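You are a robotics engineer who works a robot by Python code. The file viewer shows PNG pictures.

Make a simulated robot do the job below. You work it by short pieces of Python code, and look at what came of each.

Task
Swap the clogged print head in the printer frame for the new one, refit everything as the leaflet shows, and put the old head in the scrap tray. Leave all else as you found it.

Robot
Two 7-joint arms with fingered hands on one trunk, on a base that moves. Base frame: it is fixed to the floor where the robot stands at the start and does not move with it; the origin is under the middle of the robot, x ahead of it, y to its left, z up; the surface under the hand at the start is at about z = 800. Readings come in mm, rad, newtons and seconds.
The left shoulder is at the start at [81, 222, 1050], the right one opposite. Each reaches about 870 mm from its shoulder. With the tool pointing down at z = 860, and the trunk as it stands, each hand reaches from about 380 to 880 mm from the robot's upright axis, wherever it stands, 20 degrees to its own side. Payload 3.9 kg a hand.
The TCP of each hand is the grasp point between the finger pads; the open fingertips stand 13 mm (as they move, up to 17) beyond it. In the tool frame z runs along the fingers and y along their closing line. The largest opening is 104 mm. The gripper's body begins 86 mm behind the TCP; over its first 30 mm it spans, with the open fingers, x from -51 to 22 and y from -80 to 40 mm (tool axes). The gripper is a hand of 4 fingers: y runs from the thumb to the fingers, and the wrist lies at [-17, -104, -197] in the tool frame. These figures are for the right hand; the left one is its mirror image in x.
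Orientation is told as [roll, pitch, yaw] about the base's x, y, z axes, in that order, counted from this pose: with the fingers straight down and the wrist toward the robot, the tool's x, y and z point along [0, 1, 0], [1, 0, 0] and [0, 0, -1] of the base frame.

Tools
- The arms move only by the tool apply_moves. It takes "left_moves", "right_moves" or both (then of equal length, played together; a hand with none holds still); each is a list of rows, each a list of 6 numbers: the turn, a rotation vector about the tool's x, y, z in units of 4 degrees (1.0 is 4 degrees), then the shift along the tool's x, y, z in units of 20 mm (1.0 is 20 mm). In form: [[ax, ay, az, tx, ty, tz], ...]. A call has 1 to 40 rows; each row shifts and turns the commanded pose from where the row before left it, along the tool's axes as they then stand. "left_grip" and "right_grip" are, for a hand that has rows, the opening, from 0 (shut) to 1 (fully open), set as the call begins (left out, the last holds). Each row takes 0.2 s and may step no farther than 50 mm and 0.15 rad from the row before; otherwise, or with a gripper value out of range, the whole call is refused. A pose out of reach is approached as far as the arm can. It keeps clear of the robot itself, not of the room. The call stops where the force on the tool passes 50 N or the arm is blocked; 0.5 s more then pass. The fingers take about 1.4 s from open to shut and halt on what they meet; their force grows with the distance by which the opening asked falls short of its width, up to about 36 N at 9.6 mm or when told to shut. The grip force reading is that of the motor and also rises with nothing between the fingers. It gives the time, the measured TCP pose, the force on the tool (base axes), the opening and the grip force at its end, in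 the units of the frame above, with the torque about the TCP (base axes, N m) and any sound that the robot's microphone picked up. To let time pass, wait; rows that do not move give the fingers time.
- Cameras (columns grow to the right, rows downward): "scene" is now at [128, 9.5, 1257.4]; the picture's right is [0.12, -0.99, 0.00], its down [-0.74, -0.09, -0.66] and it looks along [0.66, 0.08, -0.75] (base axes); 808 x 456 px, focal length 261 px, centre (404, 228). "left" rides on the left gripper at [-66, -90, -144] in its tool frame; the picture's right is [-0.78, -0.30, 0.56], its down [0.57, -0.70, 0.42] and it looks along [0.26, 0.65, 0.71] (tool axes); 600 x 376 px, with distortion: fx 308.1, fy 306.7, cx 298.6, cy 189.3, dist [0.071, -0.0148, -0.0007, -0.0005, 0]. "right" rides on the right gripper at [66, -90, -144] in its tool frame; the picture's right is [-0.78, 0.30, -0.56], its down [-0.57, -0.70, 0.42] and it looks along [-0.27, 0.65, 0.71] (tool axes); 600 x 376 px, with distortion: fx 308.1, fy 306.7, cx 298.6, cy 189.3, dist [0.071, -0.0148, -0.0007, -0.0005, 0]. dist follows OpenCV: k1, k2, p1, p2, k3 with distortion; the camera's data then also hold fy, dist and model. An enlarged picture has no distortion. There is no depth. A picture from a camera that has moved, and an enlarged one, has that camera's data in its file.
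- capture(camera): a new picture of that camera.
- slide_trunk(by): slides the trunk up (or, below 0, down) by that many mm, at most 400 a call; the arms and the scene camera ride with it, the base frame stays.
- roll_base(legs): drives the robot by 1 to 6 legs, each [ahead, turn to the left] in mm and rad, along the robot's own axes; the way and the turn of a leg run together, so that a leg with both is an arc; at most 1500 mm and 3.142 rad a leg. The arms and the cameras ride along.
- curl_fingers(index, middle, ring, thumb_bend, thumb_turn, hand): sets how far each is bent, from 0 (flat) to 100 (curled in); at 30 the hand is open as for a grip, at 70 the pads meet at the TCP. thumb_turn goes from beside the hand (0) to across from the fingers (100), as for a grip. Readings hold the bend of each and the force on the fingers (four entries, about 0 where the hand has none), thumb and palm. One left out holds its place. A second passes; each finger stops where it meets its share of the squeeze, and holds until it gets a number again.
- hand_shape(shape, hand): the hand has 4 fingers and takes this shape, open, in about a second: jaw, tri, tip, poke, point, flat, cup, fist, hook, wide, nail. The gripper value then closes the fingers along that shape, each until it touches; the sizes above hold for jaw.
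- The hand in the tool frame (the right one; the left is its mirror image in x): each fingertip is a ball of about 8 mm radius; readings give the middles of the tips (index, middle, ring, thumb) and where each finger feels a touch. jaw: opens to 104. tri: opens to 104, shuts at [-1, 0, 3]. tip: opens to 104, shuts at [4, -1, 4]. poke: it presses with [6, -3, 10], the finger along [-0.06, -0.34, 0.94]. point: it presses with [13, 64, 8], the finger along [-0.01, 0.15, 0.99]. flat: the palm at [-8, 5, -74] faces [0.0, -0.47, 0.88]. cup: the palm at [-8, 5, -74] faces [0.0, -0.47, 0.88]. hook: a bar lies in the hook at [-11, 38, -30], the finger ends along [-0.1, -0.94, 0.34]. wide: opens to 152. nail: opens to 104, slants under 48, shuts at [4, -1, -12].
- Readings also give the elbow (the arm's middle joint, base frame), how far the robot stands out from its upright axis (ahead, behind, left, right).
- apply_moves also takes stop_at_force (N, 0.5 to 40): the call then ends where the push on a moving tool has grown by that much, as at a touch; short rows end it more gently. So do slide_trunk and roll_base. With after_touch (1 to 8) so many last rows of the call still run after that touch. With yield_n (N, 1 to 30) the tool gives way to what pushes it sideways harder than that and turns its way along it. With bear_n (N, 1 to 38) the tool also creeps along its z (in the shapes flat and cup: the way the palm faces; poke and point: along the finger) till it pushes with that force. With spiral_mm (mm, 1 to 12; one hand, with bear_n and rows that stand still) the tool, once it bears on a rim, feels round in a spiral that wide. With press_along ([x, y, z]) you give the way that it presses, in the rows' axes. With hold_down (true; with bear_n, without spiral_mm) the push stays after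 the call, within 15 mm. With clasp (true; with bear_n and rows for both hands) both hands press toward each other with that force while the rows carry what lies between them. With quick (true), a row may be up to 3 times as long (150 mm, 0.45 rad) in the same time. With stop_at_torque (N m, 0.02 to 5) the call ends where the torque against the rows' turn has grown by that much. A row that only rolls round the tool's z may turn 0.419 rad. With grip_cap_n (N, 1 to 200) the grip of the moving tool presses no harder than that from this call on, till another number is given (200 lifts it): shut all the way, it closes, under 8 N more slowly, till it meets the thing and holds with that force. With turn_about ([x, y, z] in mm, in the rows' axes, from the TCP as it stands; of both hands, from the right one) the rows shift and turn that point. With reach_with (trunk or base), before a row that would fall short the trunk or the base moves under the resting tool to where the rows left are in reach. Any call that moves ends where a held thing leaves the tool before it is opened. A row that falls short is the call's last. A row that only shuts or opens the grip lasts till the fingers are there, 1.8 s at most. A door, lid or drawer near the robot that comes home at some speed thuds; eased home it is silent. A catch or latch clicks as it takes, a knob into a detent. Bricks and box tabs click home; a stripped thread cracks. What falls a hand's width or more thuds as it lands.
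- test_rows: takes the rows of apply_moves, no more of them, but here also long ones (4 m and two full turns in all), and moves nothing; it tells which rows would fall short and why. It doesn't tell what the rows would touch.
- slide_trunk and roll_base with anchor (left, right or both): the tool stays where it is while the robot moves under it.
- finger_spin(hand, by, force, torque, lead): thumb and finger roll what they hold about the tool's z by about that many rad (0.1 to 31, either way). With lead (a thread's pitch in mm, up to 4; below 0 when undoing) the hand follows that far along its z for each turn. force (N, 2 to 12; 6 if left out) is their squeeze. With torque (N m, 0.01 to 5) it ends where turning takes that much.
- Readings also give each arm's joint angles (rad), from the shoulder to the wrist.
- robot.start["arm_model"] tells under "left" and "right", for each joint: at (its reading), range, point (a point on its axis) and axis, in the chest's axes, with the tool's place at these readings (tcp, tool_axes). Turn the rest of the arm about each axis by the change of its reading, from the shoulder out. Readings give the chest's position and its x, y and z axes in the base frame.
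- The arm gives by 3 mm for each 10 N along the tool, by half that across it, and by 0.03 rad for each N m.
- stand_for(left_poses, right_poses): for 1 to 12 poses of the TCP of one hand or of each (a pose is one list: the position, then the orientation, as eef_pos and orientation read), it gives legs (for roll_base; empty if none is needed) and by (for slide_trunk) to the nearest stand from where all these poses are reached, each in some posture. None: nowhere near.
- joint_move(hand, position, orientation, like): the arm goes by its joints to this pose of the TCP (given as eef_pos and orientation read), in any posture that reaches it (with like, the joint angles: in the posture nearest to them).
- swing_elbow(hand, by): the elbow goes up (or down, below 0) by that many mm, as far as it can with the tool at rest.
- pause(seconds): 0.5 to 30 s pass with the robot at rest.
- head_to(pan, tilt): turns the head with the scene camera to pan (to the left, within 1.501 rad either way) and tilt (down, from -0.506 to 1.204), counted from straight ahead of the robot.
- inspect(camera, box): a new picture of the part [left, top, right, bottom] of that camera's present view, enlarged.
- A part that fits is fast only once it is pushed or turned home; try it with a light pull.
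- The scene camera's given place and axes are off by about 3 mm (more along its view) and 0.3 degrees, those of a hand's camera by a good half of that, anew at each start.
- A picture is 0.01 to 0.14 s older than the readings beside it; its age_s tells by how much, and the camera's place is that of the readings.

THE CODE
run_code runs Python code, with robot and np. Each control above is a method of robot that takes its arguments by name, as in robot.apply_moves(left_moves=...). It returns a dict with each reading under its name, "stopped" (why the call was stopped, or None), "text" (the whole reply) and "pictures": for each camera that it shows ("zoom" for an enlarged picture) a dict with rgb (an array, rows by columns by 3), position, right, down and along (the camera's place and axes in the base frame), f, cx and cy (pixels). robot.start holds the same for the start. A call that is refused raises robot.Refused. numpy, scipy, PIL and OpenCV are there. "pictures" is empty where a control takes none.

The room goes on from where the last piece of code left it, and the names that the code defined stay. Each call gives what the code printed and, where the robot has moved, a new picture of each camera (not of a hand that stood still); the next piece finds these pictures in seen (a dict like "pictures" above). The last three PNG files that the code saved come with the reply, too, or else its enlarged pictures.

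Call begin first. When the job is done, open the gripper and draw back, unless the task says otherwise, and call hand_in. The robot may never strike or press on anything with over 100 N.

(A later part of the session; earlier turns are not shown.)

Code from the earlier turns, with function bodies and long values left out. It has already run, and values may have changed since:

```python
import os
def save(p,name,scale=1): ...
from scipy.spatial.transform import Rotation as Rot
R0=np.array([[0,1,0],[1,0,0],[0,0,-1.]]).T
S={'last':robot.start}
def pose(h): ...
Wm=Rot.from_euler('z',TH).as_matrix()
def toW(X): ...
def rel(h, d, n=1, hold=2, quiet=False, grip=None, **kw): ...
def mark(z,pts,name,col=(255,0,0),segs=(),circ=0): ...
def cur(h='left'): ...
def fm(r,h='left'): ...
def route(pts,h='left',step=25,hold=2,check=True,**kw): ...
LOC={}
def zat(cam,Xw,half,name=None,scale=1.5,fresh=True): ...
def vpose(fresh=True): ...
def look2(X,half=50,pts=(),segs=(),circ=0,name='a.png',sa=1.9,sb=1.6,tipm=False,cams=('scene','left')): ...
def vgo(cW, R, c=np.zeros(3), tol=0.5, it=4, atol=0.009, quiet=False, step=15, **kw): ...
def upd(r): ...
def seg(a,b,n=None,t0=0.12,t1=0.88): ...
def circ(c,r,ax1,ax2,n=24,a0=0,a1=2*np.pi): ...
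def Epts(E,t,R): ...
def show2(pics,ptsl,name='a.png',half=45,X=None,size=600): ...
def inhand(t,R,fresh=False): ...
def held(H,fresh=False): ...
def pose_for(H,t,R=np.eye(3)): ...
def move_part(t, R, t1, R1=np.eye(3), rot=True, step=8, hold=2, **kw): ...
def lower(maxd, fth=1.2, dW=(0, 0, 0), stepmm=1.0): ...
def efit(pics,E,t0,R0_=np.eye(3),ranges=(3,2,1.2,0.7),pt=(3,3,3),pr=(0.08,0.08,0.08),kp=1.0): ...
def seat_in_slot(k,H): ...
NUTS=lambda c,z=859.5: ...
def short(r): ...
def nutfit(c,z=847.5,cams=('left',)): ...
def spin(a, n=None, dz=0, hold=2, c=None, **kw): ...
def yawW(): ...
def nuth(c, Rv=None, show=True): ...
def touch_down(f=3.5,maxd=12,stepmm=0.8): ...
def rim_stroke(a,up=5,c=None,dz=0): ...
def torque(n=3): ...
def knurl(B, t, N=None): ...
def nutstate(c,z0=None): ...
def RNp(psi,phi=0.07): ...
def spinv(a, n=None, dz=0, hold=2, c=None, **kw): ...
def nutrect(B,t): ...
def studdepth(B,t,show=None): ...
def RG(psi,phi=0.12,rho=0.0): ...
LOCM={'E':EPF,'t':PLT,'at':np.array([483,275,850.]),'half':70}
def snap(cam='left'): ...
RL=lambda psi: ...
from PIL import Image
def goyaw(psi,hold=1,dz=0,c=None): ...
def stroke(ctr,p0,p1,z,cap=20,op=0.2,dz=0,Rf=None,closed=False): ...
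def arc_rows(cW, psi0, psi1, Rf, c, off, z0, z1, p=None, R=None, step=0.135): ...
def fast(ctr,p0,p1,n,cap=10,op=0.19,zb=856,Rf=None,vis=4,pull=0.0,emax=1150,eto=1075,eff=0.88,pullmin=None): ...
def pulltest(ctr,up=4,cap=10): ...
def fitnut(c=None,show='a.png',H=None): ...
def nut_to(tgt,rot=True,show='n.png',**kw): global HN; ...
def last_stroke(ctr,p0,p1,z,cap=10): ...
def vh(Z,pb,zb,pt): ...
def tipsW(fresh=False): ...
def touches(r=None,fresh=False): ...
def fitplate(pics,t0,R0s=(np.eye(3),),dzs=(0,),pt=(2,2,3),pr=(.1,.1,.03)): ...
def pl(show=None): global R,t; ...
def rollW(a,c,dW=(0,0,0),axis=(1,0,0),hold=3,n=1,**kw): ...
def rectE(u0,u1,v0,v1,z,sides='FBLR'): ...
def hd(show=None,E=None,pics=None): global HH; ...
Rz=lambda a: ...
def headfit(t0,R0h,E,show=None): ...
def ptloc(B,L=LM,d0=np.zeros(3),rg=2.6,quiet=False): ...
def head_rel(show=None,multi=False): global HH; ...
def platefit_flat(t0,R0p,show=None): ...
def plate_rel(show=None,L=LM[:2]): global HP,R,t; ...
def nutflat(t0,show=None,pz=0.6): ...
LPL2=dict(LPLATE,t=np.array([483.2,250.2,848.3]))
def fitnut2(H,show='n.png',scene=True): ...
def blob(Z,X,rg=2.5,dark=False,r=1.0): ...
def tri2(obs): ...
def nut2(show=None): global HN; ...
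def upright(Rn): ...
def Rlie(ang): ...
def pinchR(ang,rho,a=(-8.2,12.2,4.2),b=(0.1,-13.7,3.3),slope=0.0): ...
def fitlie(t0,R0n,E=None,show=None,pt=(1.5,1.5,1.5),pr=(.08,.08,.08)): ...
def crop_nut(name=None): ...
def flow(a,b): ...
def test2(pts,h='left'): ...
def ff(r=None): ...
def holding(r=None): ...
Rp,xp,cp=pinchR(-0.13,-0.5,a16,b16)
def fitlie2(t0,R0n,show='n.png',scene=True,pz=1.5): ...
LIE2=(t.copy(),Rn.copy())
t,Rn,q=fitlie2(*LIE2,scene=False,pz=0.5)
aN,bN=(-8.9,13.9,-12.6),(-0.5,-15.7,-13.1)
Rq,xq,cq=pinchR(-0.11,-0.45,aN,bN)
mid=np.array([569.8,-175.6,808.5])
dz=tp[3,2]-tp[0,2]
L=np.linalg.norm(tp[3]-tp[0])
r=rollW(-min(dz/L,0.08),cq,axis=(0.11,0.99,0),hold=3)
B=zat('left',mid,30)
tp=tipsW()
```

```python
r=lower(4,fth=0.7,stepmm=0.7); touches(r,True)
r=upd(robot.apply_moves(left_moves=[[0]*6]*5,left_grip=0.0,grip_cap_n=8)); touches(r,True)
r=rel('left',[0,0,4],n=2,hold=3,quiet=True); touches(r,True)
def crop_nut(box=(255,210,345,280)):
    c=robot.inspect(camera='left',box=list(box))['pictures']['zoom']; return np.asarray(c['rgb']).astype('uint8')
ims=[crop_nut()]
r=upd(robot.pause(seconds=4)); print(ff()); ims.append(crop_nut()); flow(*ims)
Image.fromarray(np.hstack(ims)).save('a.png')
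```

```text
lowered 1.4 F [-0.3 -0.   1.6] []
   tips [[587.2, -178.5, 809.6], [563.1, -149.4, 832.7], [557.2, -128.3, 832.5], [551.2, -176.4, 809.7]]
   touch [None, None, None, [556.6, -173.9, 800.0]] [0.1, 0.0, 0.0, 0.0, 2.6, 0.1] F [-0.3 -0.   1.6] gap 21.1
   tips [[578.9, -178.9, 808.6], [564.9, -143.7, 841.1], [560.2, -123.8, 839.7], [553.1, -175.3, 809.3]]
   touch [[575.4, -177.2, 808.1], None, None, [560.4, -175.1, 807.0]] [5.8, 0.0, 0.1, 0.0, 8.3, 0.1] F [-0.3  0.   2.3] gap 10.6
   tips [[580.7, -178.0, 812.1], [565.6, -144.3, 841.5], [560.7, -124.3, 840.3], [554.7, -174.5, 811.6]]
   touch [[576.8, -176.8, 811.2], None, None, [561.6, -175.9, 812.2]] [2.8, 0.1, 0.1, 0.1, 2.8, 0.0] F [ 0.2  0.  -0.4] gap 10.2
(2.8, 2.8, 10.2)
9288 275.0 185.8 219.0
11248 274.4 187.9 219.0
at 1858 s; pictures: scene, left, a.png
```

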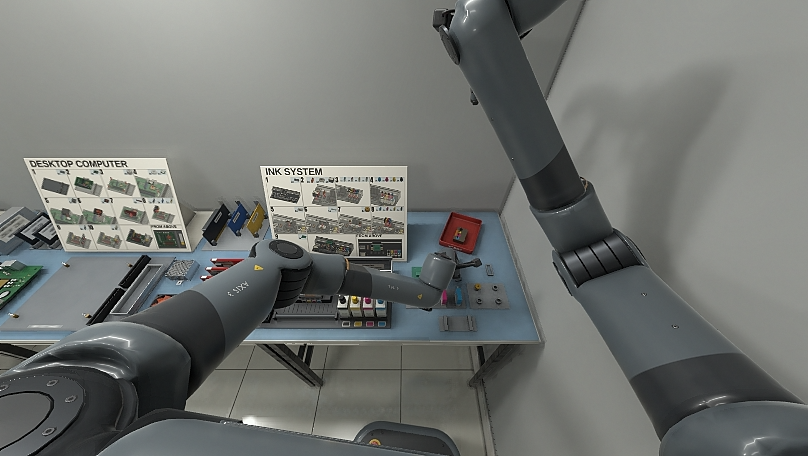

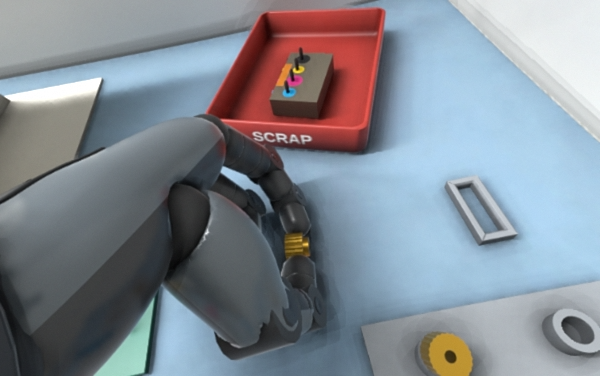

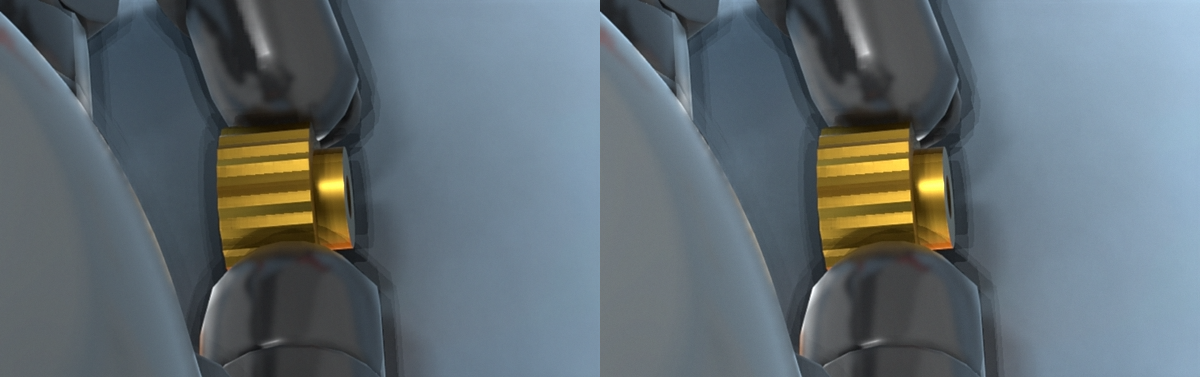

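```python
def nutedges(t,Rn,cam,rk=7.85):
    # edges of the nut (own frame) seen from the camera place cam (W)
    d=Rn.T@(np.array(cam)-t); az=np.arctan2(d[1],d[0]); X,Y=[1,0,0],[0,1,0]; rho=np.hypot(d[0],d[1]); E=[]
    half=lambda z,r,n,w=1.3: circ([0,0,z],r,X,Y,n,az-w,az+w)
    E.append(circ([0,0,12],rk,X,Y,30) if d[2]>12+0.12*rho else half(12,rk,16))
    E.append(half(3,rk,16))
    if d[2]>12+0.15*rho: E.append(circ([0,0,12],2.15,X,Y,12))
    if d[2]<0.7*rho: E.append(half(0,5,12,1.2))
    if d[2]<-0.1*rho: E+= [circ([0,0,0],5,X,Y,8,az+np.pi-1.0,az+np.pi+1.0),circ([0,0,0],2.15,X,Y,10)]
    for s in (1,-1):
        a=az+s*np.arccos(rk/rho); E.append(seg([rk*np.cos(a),rk*np.sin(a),3],[rk*np.cos(a),rk*np.sin(a),12],6))
        if d[2]<0.4*rho:
            a=az+s*np.arccos(5/rho); E.append(seg([5*np.cos(a),5*np.sin(a),0],[5*np.cos(a),5*np.sin(a),3 if d[2]<3 else 1.5],5,0.15,0.75))
    return np.vstack(E)
def fitn(t0,R0n,show='n.png',scene=False,pt=(1.5,1.5,1.5),pr=.1,offs=([0,0,0],[1,0,0],[-1,0,0],[0,1,0],[0,-1,0],[0,0,1],[0,0,-1]),fresh=True):
    c=t0+R0n@[0,0,6]; pics=[zat('left',c,24,fresh=fresh)]
    if scene: pics.append(zat('scene',c,42))
    Es=[nutedges(t0,R0n,toW(z['position'])) for z in pics]
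    t,Rn,q=max([efit(pics,Es,t0+np.array(d),R0n,pt=pt,pr=(pr,)*3,ranges=(1.5,0.8,0.5)) for d in offs],key=lambda o:o[2])
    print('  nut',t.round(1),'axis',Rn[:,2].round(3),'q %.2f'%q,'shift',(t-t0).round(1),'n',LOC['left']['n'])
    if show: show2(pics,[Epts(E,t,Rn) for E in Es],X=c,half=18,name=show)
    return t,Rn,q
p_,R_=vpose(); tc=[toW(p_+R_@np.array(S['last']['left_touch'][k])) for k in (0,3)]; print(tc)
Rn0=Rlie(np.pi/2-0.10); t0=(tc[0]+tc[1])/2-Rn0[:,2]*7.3
t,Rn,q=fitn(t0,Rn0,fresh=False); HL=inhand(t,Rn); print(HL)
def nut_tool(alpha,H=None):
    H=H or HL; ft=np.array(S['last']['left_fingertips']); dn=H[1].T@(ft[0]-ft[3]); return Rot.from_euler('z',alpha-np.arctan2(dn[1],dn[0])).as_matrix()
Rn_f=nut_tool(-1.3); pf,Rf=pose_for(HL,np.array([482.9,294.9,870.]),Rn_f); print(pf,Rot.from_matrix(Wm.T@Rf@R0.T).as_euler('xyz'))
Rnow=pose('left')[1]
PATH=[(np.array([565,-175,860.]),Rnow),(np.array([500,-80,930.]),RG(-0.1,0,-0.2)),(np.array([470,100,955.]),RG(-0.5,0,0.3)),(np.array([460,280,940.]),Rf),(pf,Rf)]
print(test2(PATH))
```

```text
[array([ 576.14, -175.67,  811.46]), array([ 561.12, -175.48,  812.89])]
  nut [ 567.3 -183.1  812. ] axis [ 0.14  0.99 -0.  ] q 0.86 shift [-0.6 -0.3 -0.2] n 0
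(array([-10.22,  -5.01,  -9.48]), array([[-0.44, -0.29,  0.85],
       [-0.08,  0.96,  0.28],
       [-0.9 ,  0.06, -0.44]]))
[496.39 296.36 875.94] [ 1.09 -0.29 -1.2 ]
every row is in reach
left fingertips at the last pose, as now bent (base frame): [[449.0, 337.0, 876.0], [413.0, 344.0, 907.0], [412.0, 352.0, 925.0], [439.0, 362.0, 876.0]]
at 1858 s; pictures: scene, n.png
```

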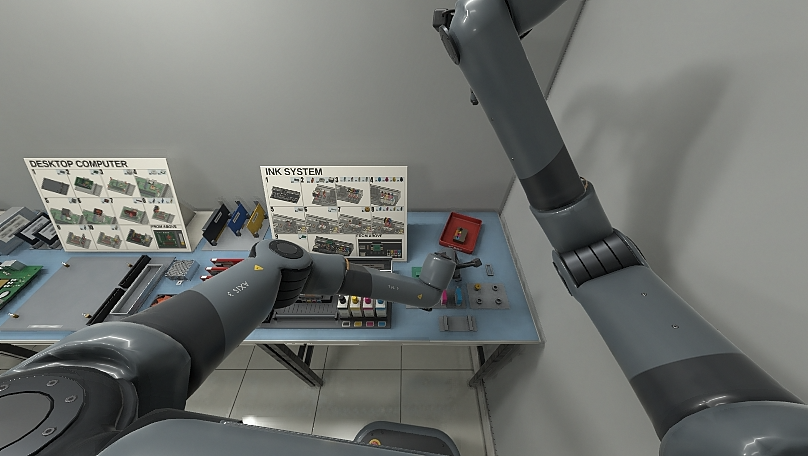

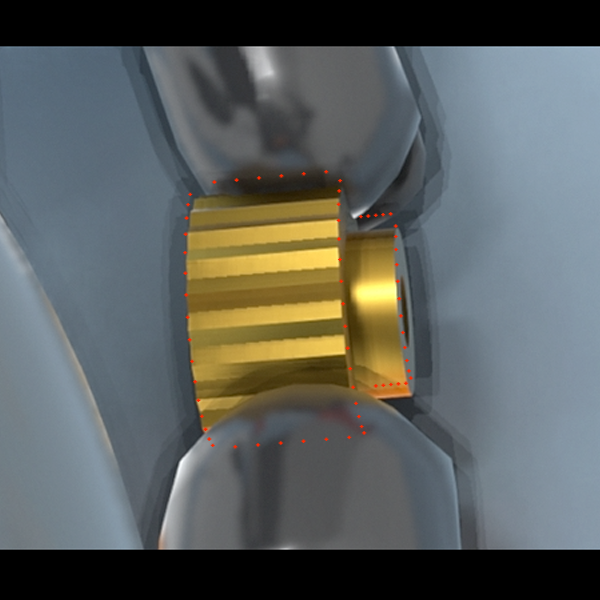

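```python
def nutedges2(t,Rn,cam,rk=7.85):
    d=Rn.T@(np.array(cam)-t); az=np.arctan2(d[1],d[0]); X,Y=[1,0,0],[0,1,0]; rho=np.hypot(d[0],d[1])
    half=lambda z,r,n,a,b: circ([0,0,z],r,X,Y,n,az+a,az+b)
    E=[half(12,rk,14,-0.9,0.9),half(3,rk,12,-0.75,0.75),half(0,5,12,-1.2,1.2),circ([0,0,0],5,X,Y,8,az+np.pi-1.0,az+np.pi+1.0)]
    for s in (1,-1):
        a=az+s*np.arccos(5/rho); E.append(seg([5*np.cos(a),5*np.sin(a),0],[5*np.cos(a),5*np.sin(a),3],9,0.1,0.7))
    return np.vstack(E)
_ne=nutedges; nutedges=nutedges2
t,Rn,q=fitn(t+[-1,0,-0.3],Rn,show='n1.png'); HL=inhand(t,Rn); print(HL)
Rn_f=nut_tool(-1.3); pf,Rf=pose_for(HL,np.array([482.9,294.9,870.]),Rn_f)
PATH=[(np.array([565,-175,860.]),Rnow),(np.array([500,-80,930.]),RG(-0.1,0,-0.2)),(np.array([470,100,955.]),RG(-0.5,0,0.3)),(np.array([470,285,945.]),Rf)]
r=route(PATH[:2],hold=0); print(ff())
if r and holding(): r=route(PATH[2:3],hold=0); print(ff())
if r and holding(): r=route(PATH[3:4],hold=1); print(ff())
```

```text
nut [ 566.6 -182.9  811.7] axis [0.14 0.99 0.01] q 0.98 shift [0.3 0.2 0. ] n 0
(array([-9.8 , -5.67, -9.3 ]), array([[-0.45, -0.28,  0.85],
       [-0.08,  0.96,  0.28],
       [-0.89,  0.06, -0.45]]))
l t1860.4 W [498.9 -79.9 929.6] o(mrad) [-202.   -7.  -95.] F [ 1.5 -0.1 -0.1] gap 9.1 gF 4.2   
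  elbow [342.6, 351.7, 1250.4] [1.232, 0.789, -1.777, 2.025, 0.351, -1.084, 2.079]
(6.3, 6.4, 9.1)
l t1862.5 W [471.3  99.6 955.1] o(mrad) [ 302.    8. -502.] F [ 0.3 -1.4  0.1] gap 9.0 gF 3.9   
  elbow [272.5, 444.3, 1330.2] [1.403, 1.258, -2.077, 2.389, 0.197, -1.08, 1.527]
(4.4, 4.4, 9.0)
l t1865.1 W [469.8 284.9 944.6] o(mrad) [ 1082.  -287. -1201.] F [0.3 0.2 0.6] gap 9.2 gF 3.4   
  elbow [142.3, 502.8, 1325.6] [0.897, 1.655, -2.101, 1.967, -1.504, -1.058, 1.864]
(4.4, 4.5, 9.2)
at 1865 s; pictures: scene, left, n1.png
```

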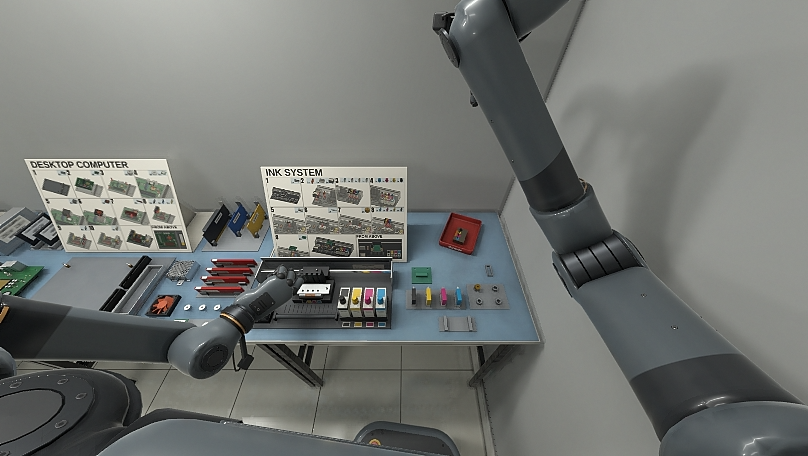

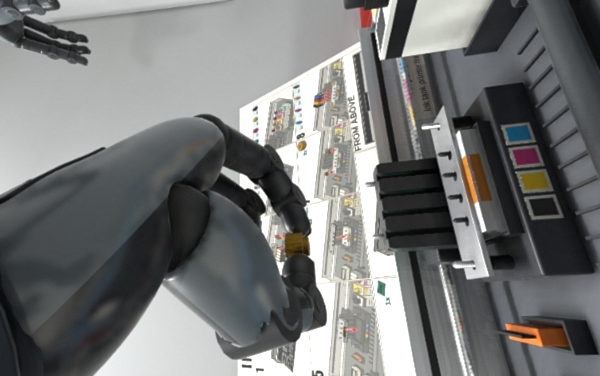

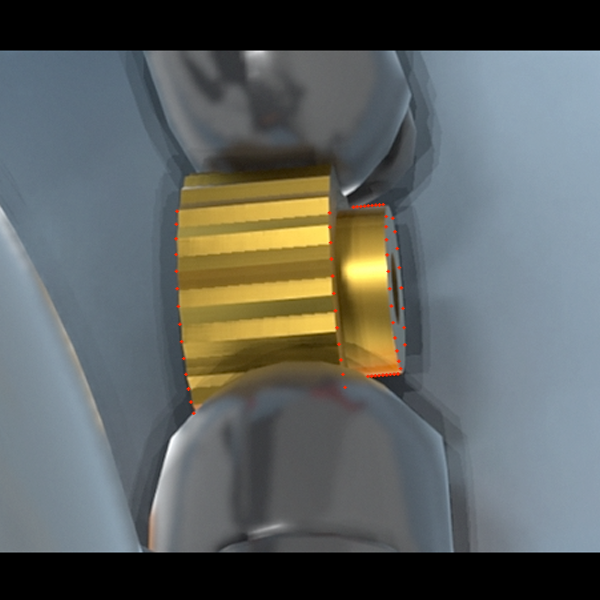

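```python
LOCM.update(LPL2) if isinstance(LPL2,dict) else print(type(LPL2))
print({k:(v if k!='E' else v.shape) for k,v in LOCM.items()})
t,Rn,q=fitn(*held(HL,True),show=None,fresh=False); HL=inhand(t,Rn)
Rn_f=nut_tool(-1.3); pf,Rf=pose_for(HL,np.array([482.9,294.9,880.]),Rn_f)
r=route([(pf,Rf)],step=15,stop_at_force=6); print(ff())
t,Rn,q=fitn(*held(HL,True),show=None,fresh=False)
STL=np.array([482.9,294.9,858.7])
A,B=look2(STL+[0,0,12],half=40,pts=[STL,t,t+Rn[:,2]*12])
```

```text
{'E': (168, 6), 't': array([483.2, 250.2, 848.3]), 'at': array([483., 275., 850.]), 'half': 70}
  nut [456.7 283.  937.5] axis [0.   0.01 1.  ] q 0.83 shift [-0.1 -0.3 -0.1] n 70
l t1868.3 W [497.2 296.5 885.1] o(mrad) [ 1087.  -280. -1221.] F [ 0.4  0.8 -0.2] gap 9.2 gF 3.4   
  elbow [181.1, 493.8, 1277.3] [0.829, 1.454, -2.065, 1.709, -1.496, -1.096, 1.948]
(4.5, 4.3, 9.2)
  nut [484.3 296.4 879.8] axis [-0. -0.  1.] q 0.89 shift [-0.1  0.   0. ] n -54
  loc n 272 -54 vTCP [498.1 297.  885.6] balls [array([491.9, 284.5, 886.1]), array([484.4, 308.2, 883.9])]
at 1868 s; pictures: scene, left, a.png
```

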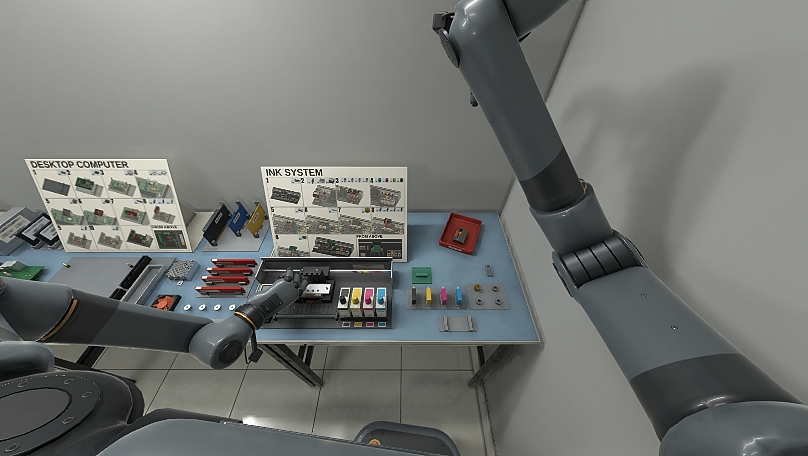

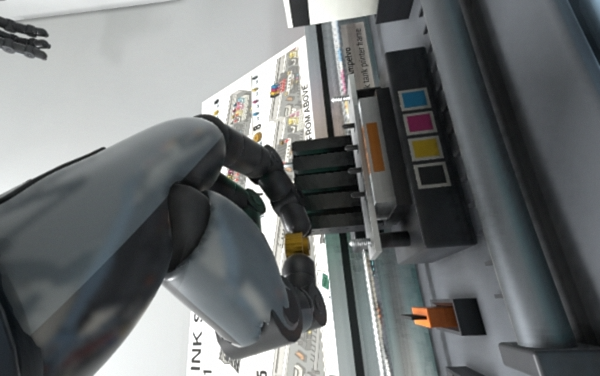

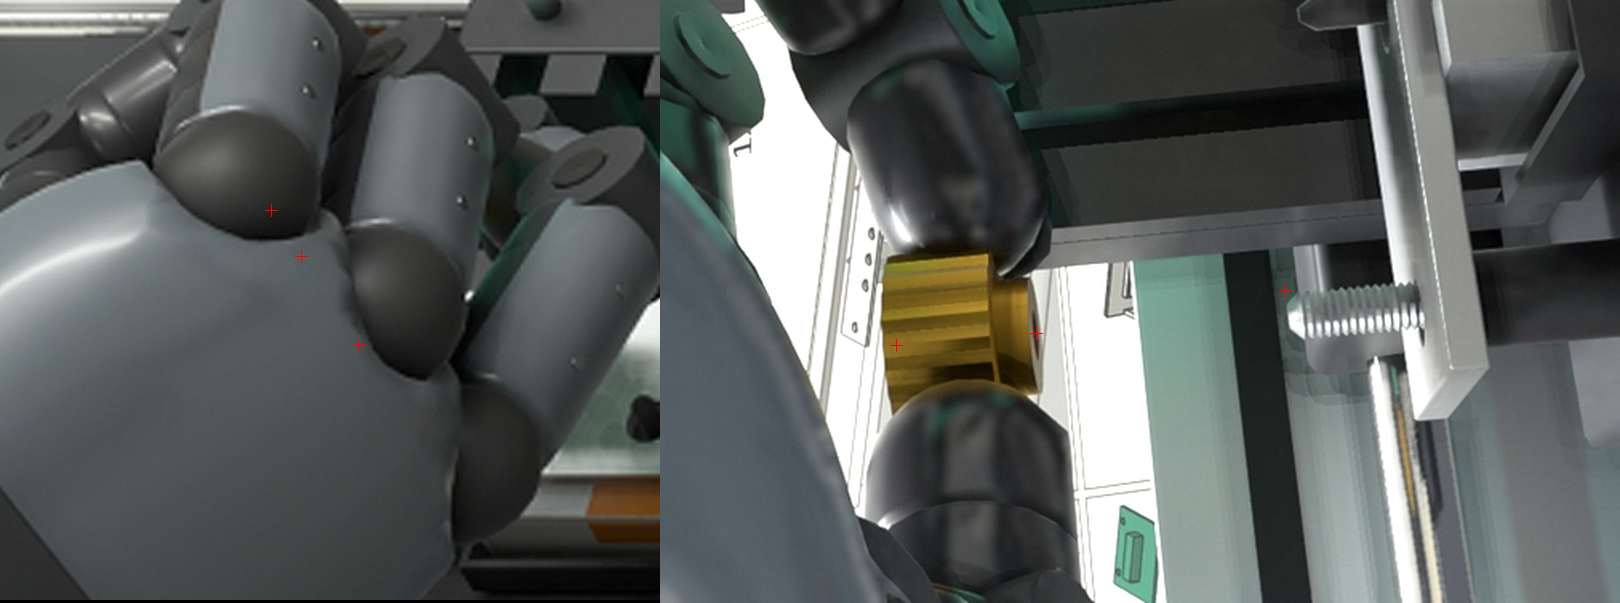

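```python
LOCM['E']=None
STUDS=[np.array([482.9,294.9]),np.array([483.0,204.85])]
def cyl_sil(c,r,z0,z1,cam,n=8):
    d=np.array(cam[:2])-c; az=np.arctan2(d[1],d[0]); rho=np.linalg.norm(d)
    return np.vstack([seg([*(c+r*np.array([np.cos(a),np.sin(a)])),z0],[*(c+r*np.array([np.cos(a),np.sin(a)])),z1],n,0,1) for a in (az+np.arccos(r/rho),az-np.arccos(r/rho))])
def tipedge(c,r,z,cam,n=4):
    d=np.array(cam[:2])-c; d/=np.linalg.norm(d); s=np.array([-d[1],d[0]]); return seg([*(c-r*s),z],[*(c+r*s),z],n,0.1,0.9)
c=snap('left'); cam=toW(c['position']); print(cam,LOC['left']['n'])
Z1=zat('left',[*STUDS[0],853],20,fresh=False); Z2=zat('left',[*STUDS[1],853],20,fresh=False); Z3=zat('left',[477,250,852],42,fresh=False)
E1=np.vstack([cyl_sil(STUDS[0],1.9,849.5,857,cam),tipedge(STUDS[0],1.0,858.7,cam)]); E2=np.vstack([cyl_sil(STUDS[1],1.9,849.5,857,cam),tipedge(STUDS[1],1.0,858.7,cam)])
show2([Z1],[E1[:,:3]],X=np.array([*STUDS[0],853]),half=14,name='n1.png'); show2([Z2],[E2[:,:3]],X=np.array([*STUDS[1],853]),half=14,name='n2.png')
show2([Z3],[[[477,v,854.5] for v in (229,243,257,271)]],X=np.array([477,250,852.]),half=32,name='n3.png',size=800)
```

```text
[320.41 324.7  868.35] 0
at 1868 s; pictures: n1.png, n2.png, n3.png
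```

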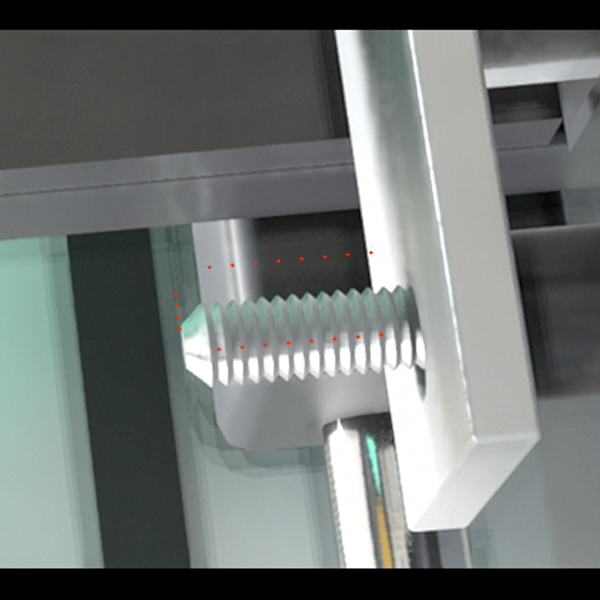

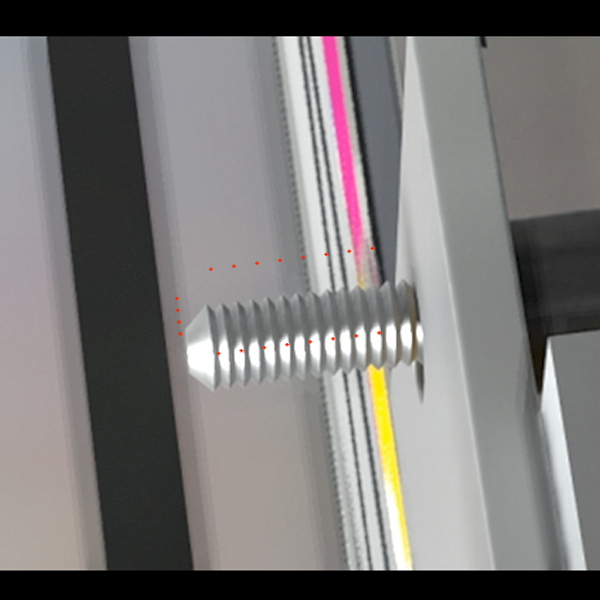

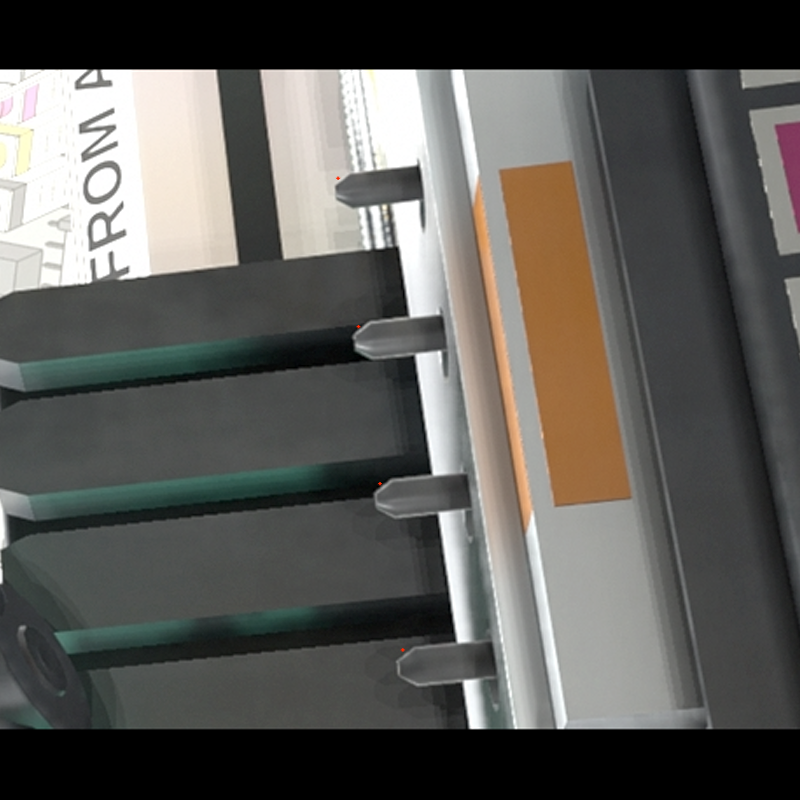

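```python
SD={'d':np.array([0.9,1.5,-0.2])}
def sidefit(show=None,k=0):
    c=snap('left'); cam=toW(c['position']); d0=SD['d']
    Zs=[zat('left',np.array([*s,853])+d0,20,fresh=False) for s in STUDS]
    Es=[np.vstack([cyl_sil(s,1.85,849.5,856.5,cam,12),tipedge(s,0.7,858.7,cam,4)]) for s in STUDS]
    res=[efit(Zs,Es,d0+np.array(o),pt=(3,3,1),pr=(1e-6,)*3,ranges=(1.0,0.6,0.4)) for o in ([0,0,0],[0,1,0],[0,-1,0],[1.5,0,0],[-1.5,0,0],[1,1.5,0],[-1,-1.5,0],[0,0,1],[0,0,-1])]
    d,_,q=max(res,key=lambda o:o[2]); SD['d']=d; print('  studs d',d.round(2),'q %.2f'%q,'n',LOC['left']['n'])
    if show:
        show2([Zs[0]],[Es[0][:,:3]+d],X=np.array([*STUDS[0],853])+d,half=14,name='_1.png',size=500); show2([Zs[1]],[Es[1][:,:3]+d],X=np.array([*STUDS[1],853])+d,half=14,name='_2.png',size=500)
        Image.fromarray(np.hstack([np.array(Image.open(f)) for f in ('_1.png','_2.png')])).save(show); os.remove('_1.png'); os.remove('_2.png')
    return np.array([*STUDS[k],858.7])+d
def side_step(h,show=True,move=True,k=0,du=0,**kw):
    global HL
    s=sidefit('s.png' if show else None,k); t,Rn,q=fitn(*held(HL),show='n.png' if show else None,fresh=False,pt=(0.5,1,1),pr=0.05,offs=([0,0,0],))
    if q>0.6: HL=inhand(t,Rn)
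    print('  nut-stud',(t-s).round(2),ff())
    if move: return move_part(t,Rn,s+[du,0,h],upright(Rn),step=5,**kw)
r=side_step(4,show=False,stop_at_force=3); print(r['stopped'],fm(r))
side_step(4,move=False)
B=zat('left',STL+[0,0,4],24,fresh=False); save(B,'a.png',2)
```

```text
Traceback (most recent call last):
  File "code232", line 18, in <module>
    r=side_step(4,show=False,stop_at_force=3); print(r['stopped'],fm(r))
  File "code232", line 14, in side_step
    s=sidefit('s.png' if show else None,k); t,Rn,q=fitn(*held(HL),show='n.png' if show else None,fresh=False,pt=(0.5,1,1),pr=0.05,offs=([0,0,0],))
  File "code232", line 6, in sidefit
    res=[efit(Zs,Es,d0+np.array(o),pt=(3,3,1),pr=(1e-6,)*3,ranges=(1.0,0.6,0.4)) for o in ([0,0,0],[0,1,0],[0,-1,0],[1.5,0,0],[-1.5,0,0],[1,1.5,0],[-1,-1.5,0],[0,0,1],[0,0,-1])]
         ~~~~^^^^^^^^^^^^^^^^^^^^^^^^^^^^^^^^^^^^^^^^^^^^^^^^^^^^^^^^^^^^^^^^^^^
  File "code77", line 16, in efit
    g=np.linalg.norm(prof[:,2:]-prof[:,:-2],axis=2); ss=s[1:-1]; gw=g*np.exp(-0.5*(ss/(rg*ppm))**2); k=gw.argmax(1); gm=g[np.arange(len(k)),k]
                                                                                                       ~~~~~~~~~^^^
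ValueError: attempt to get argmax of an empty sequence
at 1868 s; pictures: 3228_zoom.png, 3229_zoom.png
```

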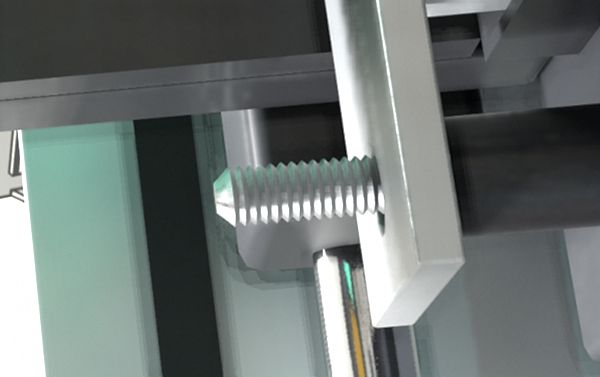

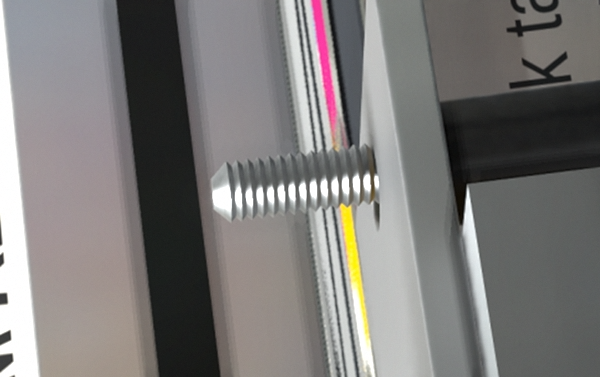

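```python
O_=np.array([483,250,853.])
def sidefit(show=None,k=0):
    c=snap('left'); cam=toW(c['position']); d0=SD['d']
    Zs=[zat('left',np.array([*s,853])+d0,20,fresh=False) for s in STUDS]
    Es=[np.vstack([cyl_sil(s,1.85,849.5,856.5,cam,12),tipedge(s,0.7,858.7,cam,4)])-np.r_[O_,0,0,0] for s in STUDS]
    res=[efit(Zs,Es,O_+d0+np.array(o),pt=(3,3,1),pr=(1e-6,)*3,ranges=(1.0,0.6,0.4)) for o in ([0,0,0],[0,1,0],[0,-1,0],[1.5,0,0],[-1.5,0,0],[1,1.5,0],[-1,-1.5,0],[0,0,1],[0,0,-1])]
    d,_,q=max(res,key=lambda o:o[2]); d=d-O_; SD['d']=d; print('  studs d',d.round(2),'q %.2f'%q,'n',LOC['left']['n'])
    if show:
        for i in (0,1): show2([Zs[i]],[Es[i][:,:3]+d+O_],X=np.array([*STUDS[i],853])+d,half=14,name='_%d.png'%i,size=500)
        Image.fromarray(np.hstack([np.array(Image.open(f)) for f in ('_0.png','_1.png')])).save(show); os.remove('_0.png'); os.remove('_1.png')
    return np.array([*STUDS[k],858.7])+d
def side_step(h,show=True,move=True,k=0,du=0,**kw):
    global HL
    s=sidefit('s.png' if show else None,k); t0,R0n=held(HL); t,Rn,q=fitn(t0,R0n,show='n.png' if show else None,fresh=False,pt=(1,1,1),pr=0.05,offs=([0,0,0],))
    cam=toW(LOC['left']['pic']['position']); t=cam+(t-cam)*np.linalg.norm(t0-cam)/np.linalg.norm(t-cam)
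    if q>0.6: HL=inhand(t,Rn)
    print('  nut-stud',(t-s).round(2),ff())
    if move: return move_part(t,Rn,s+[du,0,h],upright(Rn),step=5,**kw)
r=side_step(4,show=False,stop_at_force=3); print(r['stopped'],fm(r))
side_step(4,move=False)
B=zat('left',STL+[0,0,4],24,fresh=False); save(B,'a.png',2)
```

```text
studs d [ 0.69  1.55 -0.14] q 1.00 n 0
  nut [484.3 295.8 879.8] axis [-0. -0.  1.] q 0.86 shift [ 0.  -0.   0.1] n 0
  nut-stud [ 0.7  -0.61 21.2 ] (4.5, 4.3, 9.2)
None [-0.53 -0.55  0.36]
  studs d [ 0.09  0.11 -0.43] q 1.00 n 0
  nut [483.4 294.7 862.6] axis [-0.01 -0.    1.  ] q 0.86 shift [ 0.  -0.1  0. ] n 0
  nut-stud [ 0.44 -0.33  4.3 ] (4.5, 4.4, 9.2)
at 1870 s; pictures: scene, left, s.png, n.png, a.png
```

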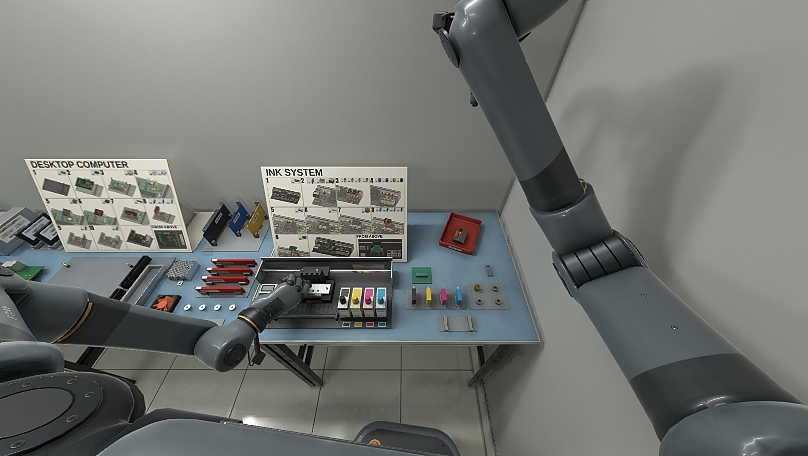

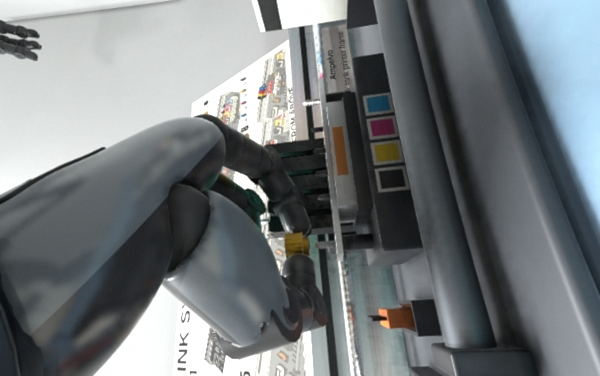

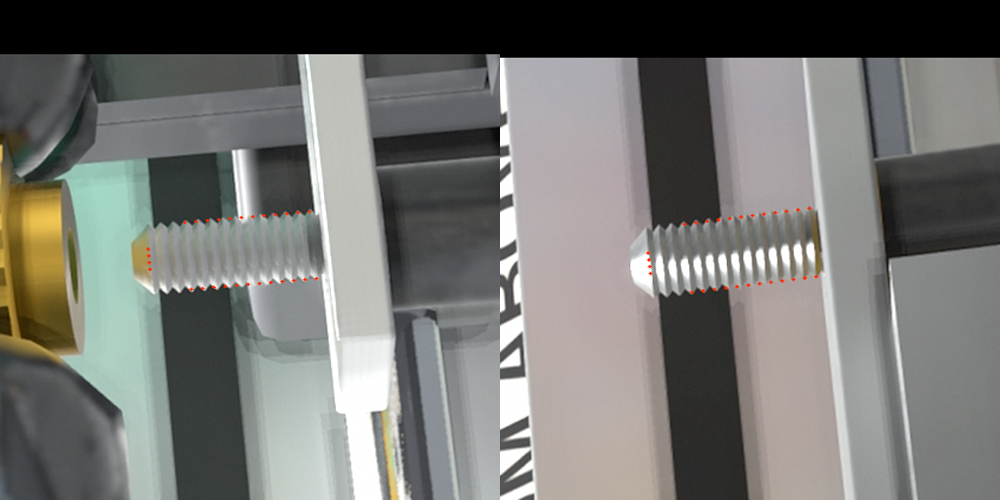

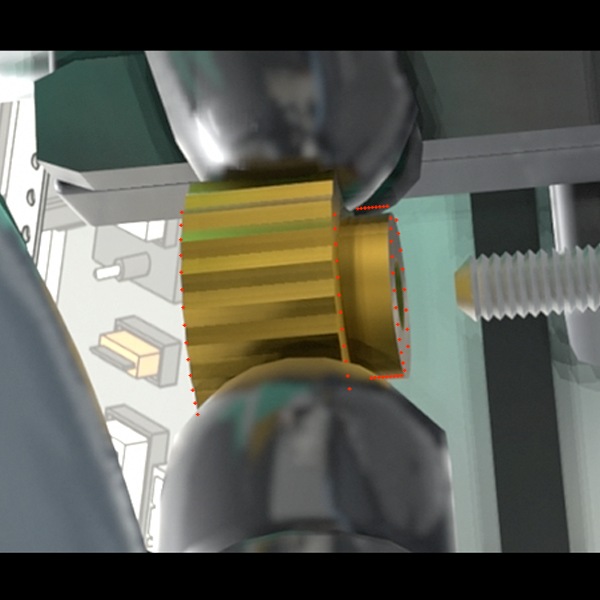

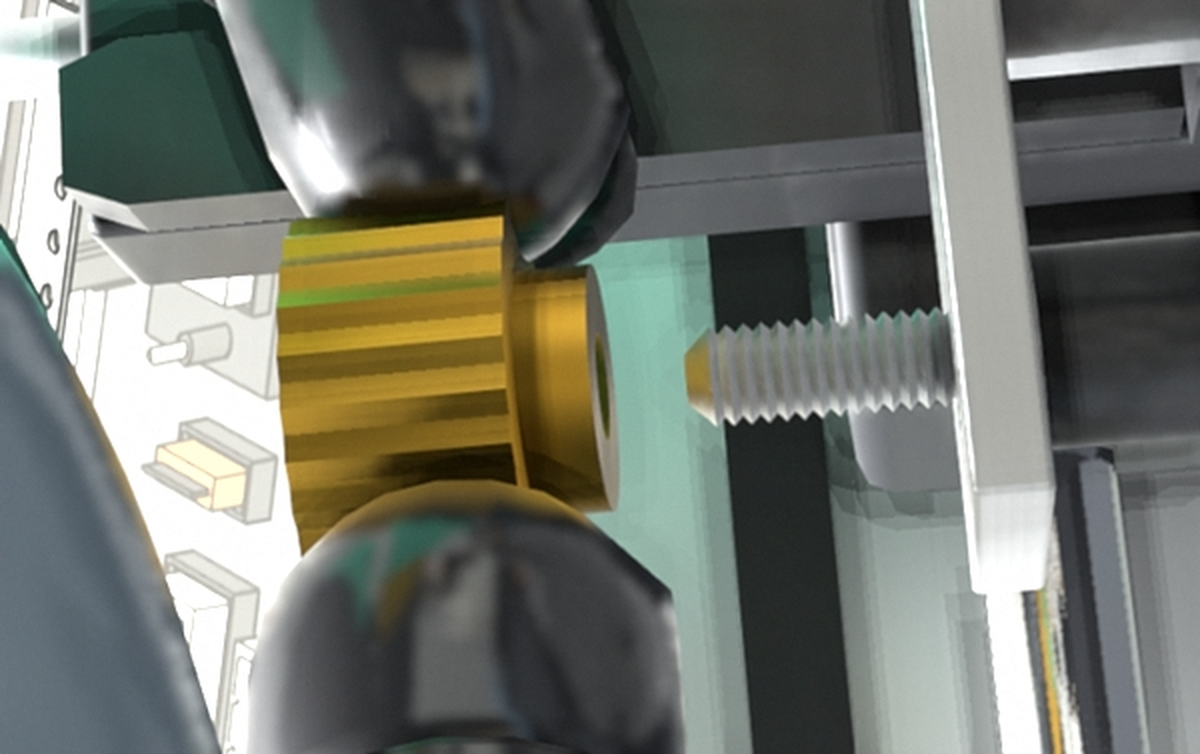

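```python
ims=[]
def sidepic():
    ims.append(np.asarray(robot.inspect(camera='left',box=[270,213,350,273])['pictures']['zoom']['rgb']).astype('uint8')[:,60:520])
r=rel('left',[-0.3,0,-2.6],hold=3,quiet=True); print(cur().round(1),fm(r).round(1),ff()); sidepic()
for i in range(3):
    r=rel('left',[0,0,-1.0],hold=3,quiet=True); print(cur().round(1),fm(r).round(1),ff()); sidepic()
    if fm(r)[2]>0.9: break
Image.fromarray(np.hstack(ims)).save('a.png')
```

```text
[494.3 296.5 865.4] [ 0.1 -0.3 -0.3] (4.3, 4.4, 9.2)
[496.4 295.6 865.1] [ 0.2 -0.1 -0.3] (4.4, 4.4, 9.2)
[496.5 296.4 863.3] [0.3 0.2 0.9] (4.4, 4.5, 9.3)
at 1872 s; pictures: scene, left, a.png
```

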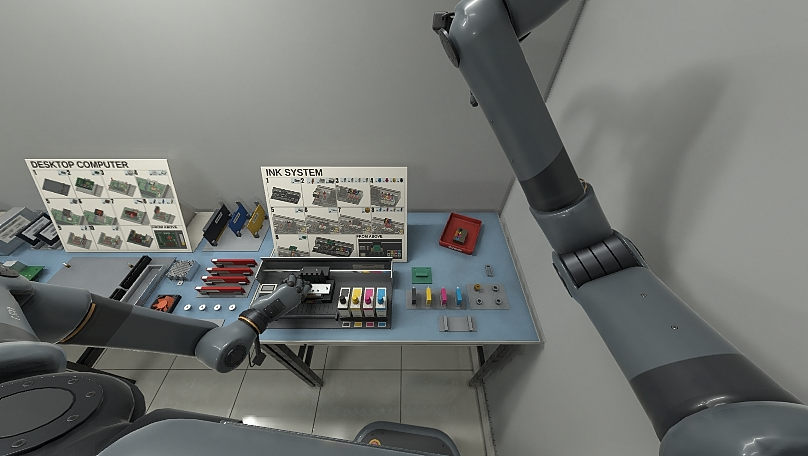

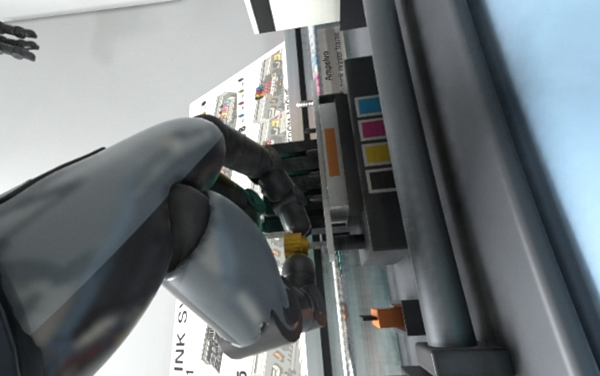

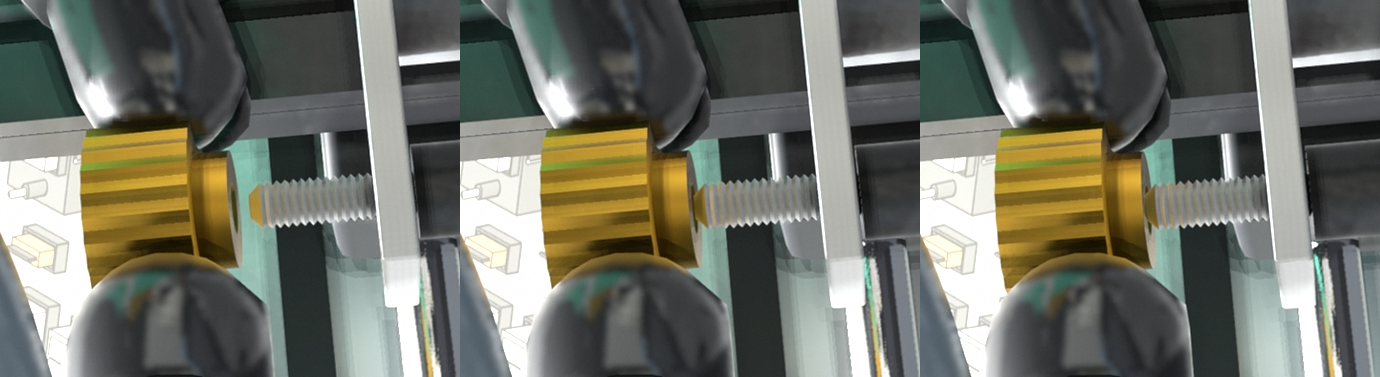

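```python
def hz(): return np.asarray(robot.inspect(camera='left',box=[292,228,327,258])['pictures']['zoom']['rgb']).astype('uint8')
a=hz(); side_step(0,move=False,show=False)
r=rel('left',[0,0,1.0],hold=3,quiet=True); print(cur().round(1),fm(r).round(1),ff()); b=hz(); side_step(0,move=False,show=False)
Image.fromarray(np.hstack([a,b])).resize((2*(a.shape[1]+b.shape[1]),2*a.shape[0]),Image.LANCZOS).save('a.png')
```

```text
studs d [ 1.05  0.66 -0.47] q 1.00 n 0
  nut [483.5 295.5 858.7] axis [-0.01 -0.01  1.  ] q 0.86 shift [-0.   0.   0.4] n 0
  nut-stud [-0.44 -0.11  0.45] (4.4, 4.5, 9.3)
[496.  296.8 864.6] [-0.2  0.1 -0.2] (4.4, 4.4, 9.3)
  studs d [ 1.05  0.89 -0.43] q 0.98 n 0
  nut [483.7 295.8 859.3] axis [-0.02 -0.01  1.  ] q 0.83 shift [ 0.1  0.  -0.3] n 0
  nut-stud [-0.3   0.05  1.02] (4.4, 4.4, 9.3)
at 1873 s; pictures: scene
```

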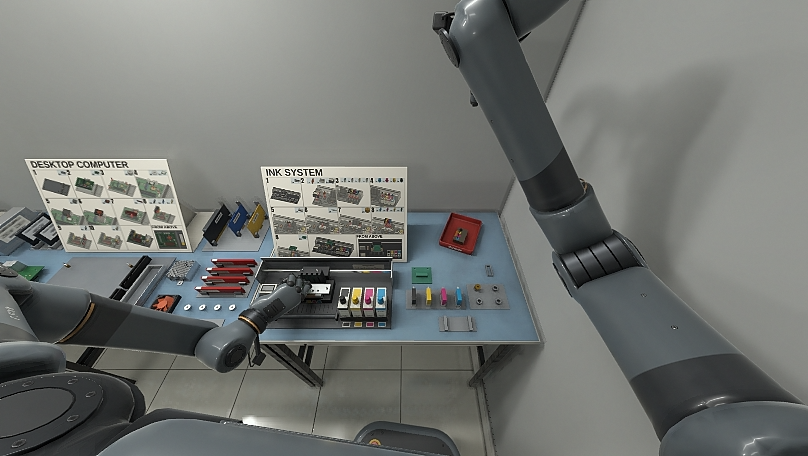

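```python
print(a.shape,b.shape)
Image.fromarray(np.hstack([a,b])).save('b.png')
```

```text
(377, 600, 3) (377, 600, 3)
at 1873 s; pictures: b.png
```

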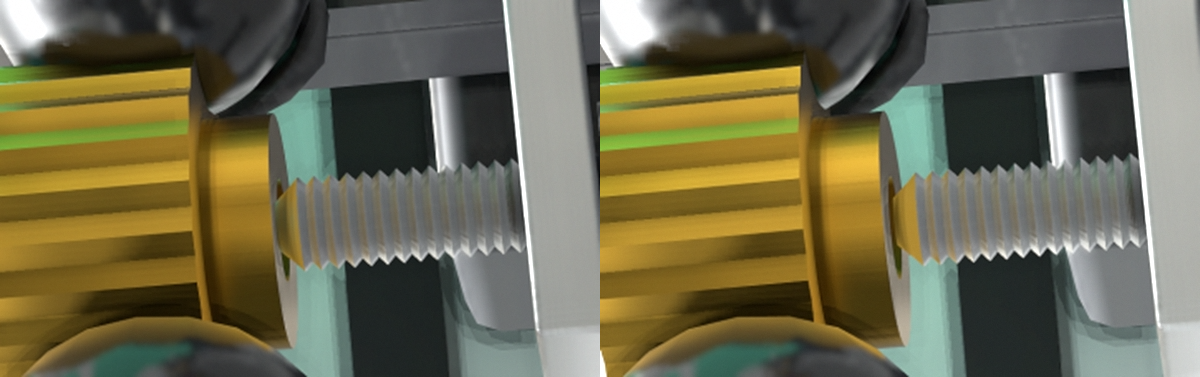

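```python
ims=[]
r=rel('left',[-1.0,0.0,0.3],hold=3,quiet=True); side_step(0,move=False,show=False); ims.append(hz())
for i in range(2):
    r=rel('left',[0,0,-1.0],hold=3,quiet=True); print(cur().round(1),fm(r).round(1),ff()); side_step(0,move=False,show=False); ims.append(hz())
    if fm(r)[2]>0.9: break
Image.fromarray(np.hstack([i[:,100:560] for i in ims])).save('b.png')
```

```text
studs d [-0.01  0.54 -0.13] q 1.00 n 0
  nut [481.7 295.6 860.3] axis [-0.02 -0.01  1.  ] q 0.88 shift [ 0.  0. -0.] n 0
  nut-stud [-1.25  0.2   1.75] (4.3, 4.4, 9.3)
[494.6 296.6 864.1] [ 0.3 -0.  -0.2] (4.5, 4.4, 9.3)
  studs d [1.08 0.56 0.08] q 0.98 n 0
  nut [483.2 295.7 858.5] axis [-0.02 -0.01  1.  ] q 0.84 shift [ 0.  -0.   0.1] n 0
  nut-stud [-0.83  0.24 -0.32] (4.5, 4.4, 9.3)
[495.4 296.3 864. ] [0.1 0.3 1.6] (5.2, 5.2, 9.2)
  studs d [ 0.58  1.03 -0.44] q 1.00 n 0
  nut [482.3 295.3 858.6] axis [-0.02 -0.01  1.  ] q 0.83 shift [-0.  -0.   0.5] n 0
  nut-stud [-1.22 -0.65  0.31] (5.2, 5.2, 9.2)
at 1876 s; pictures: scene, b.png
```

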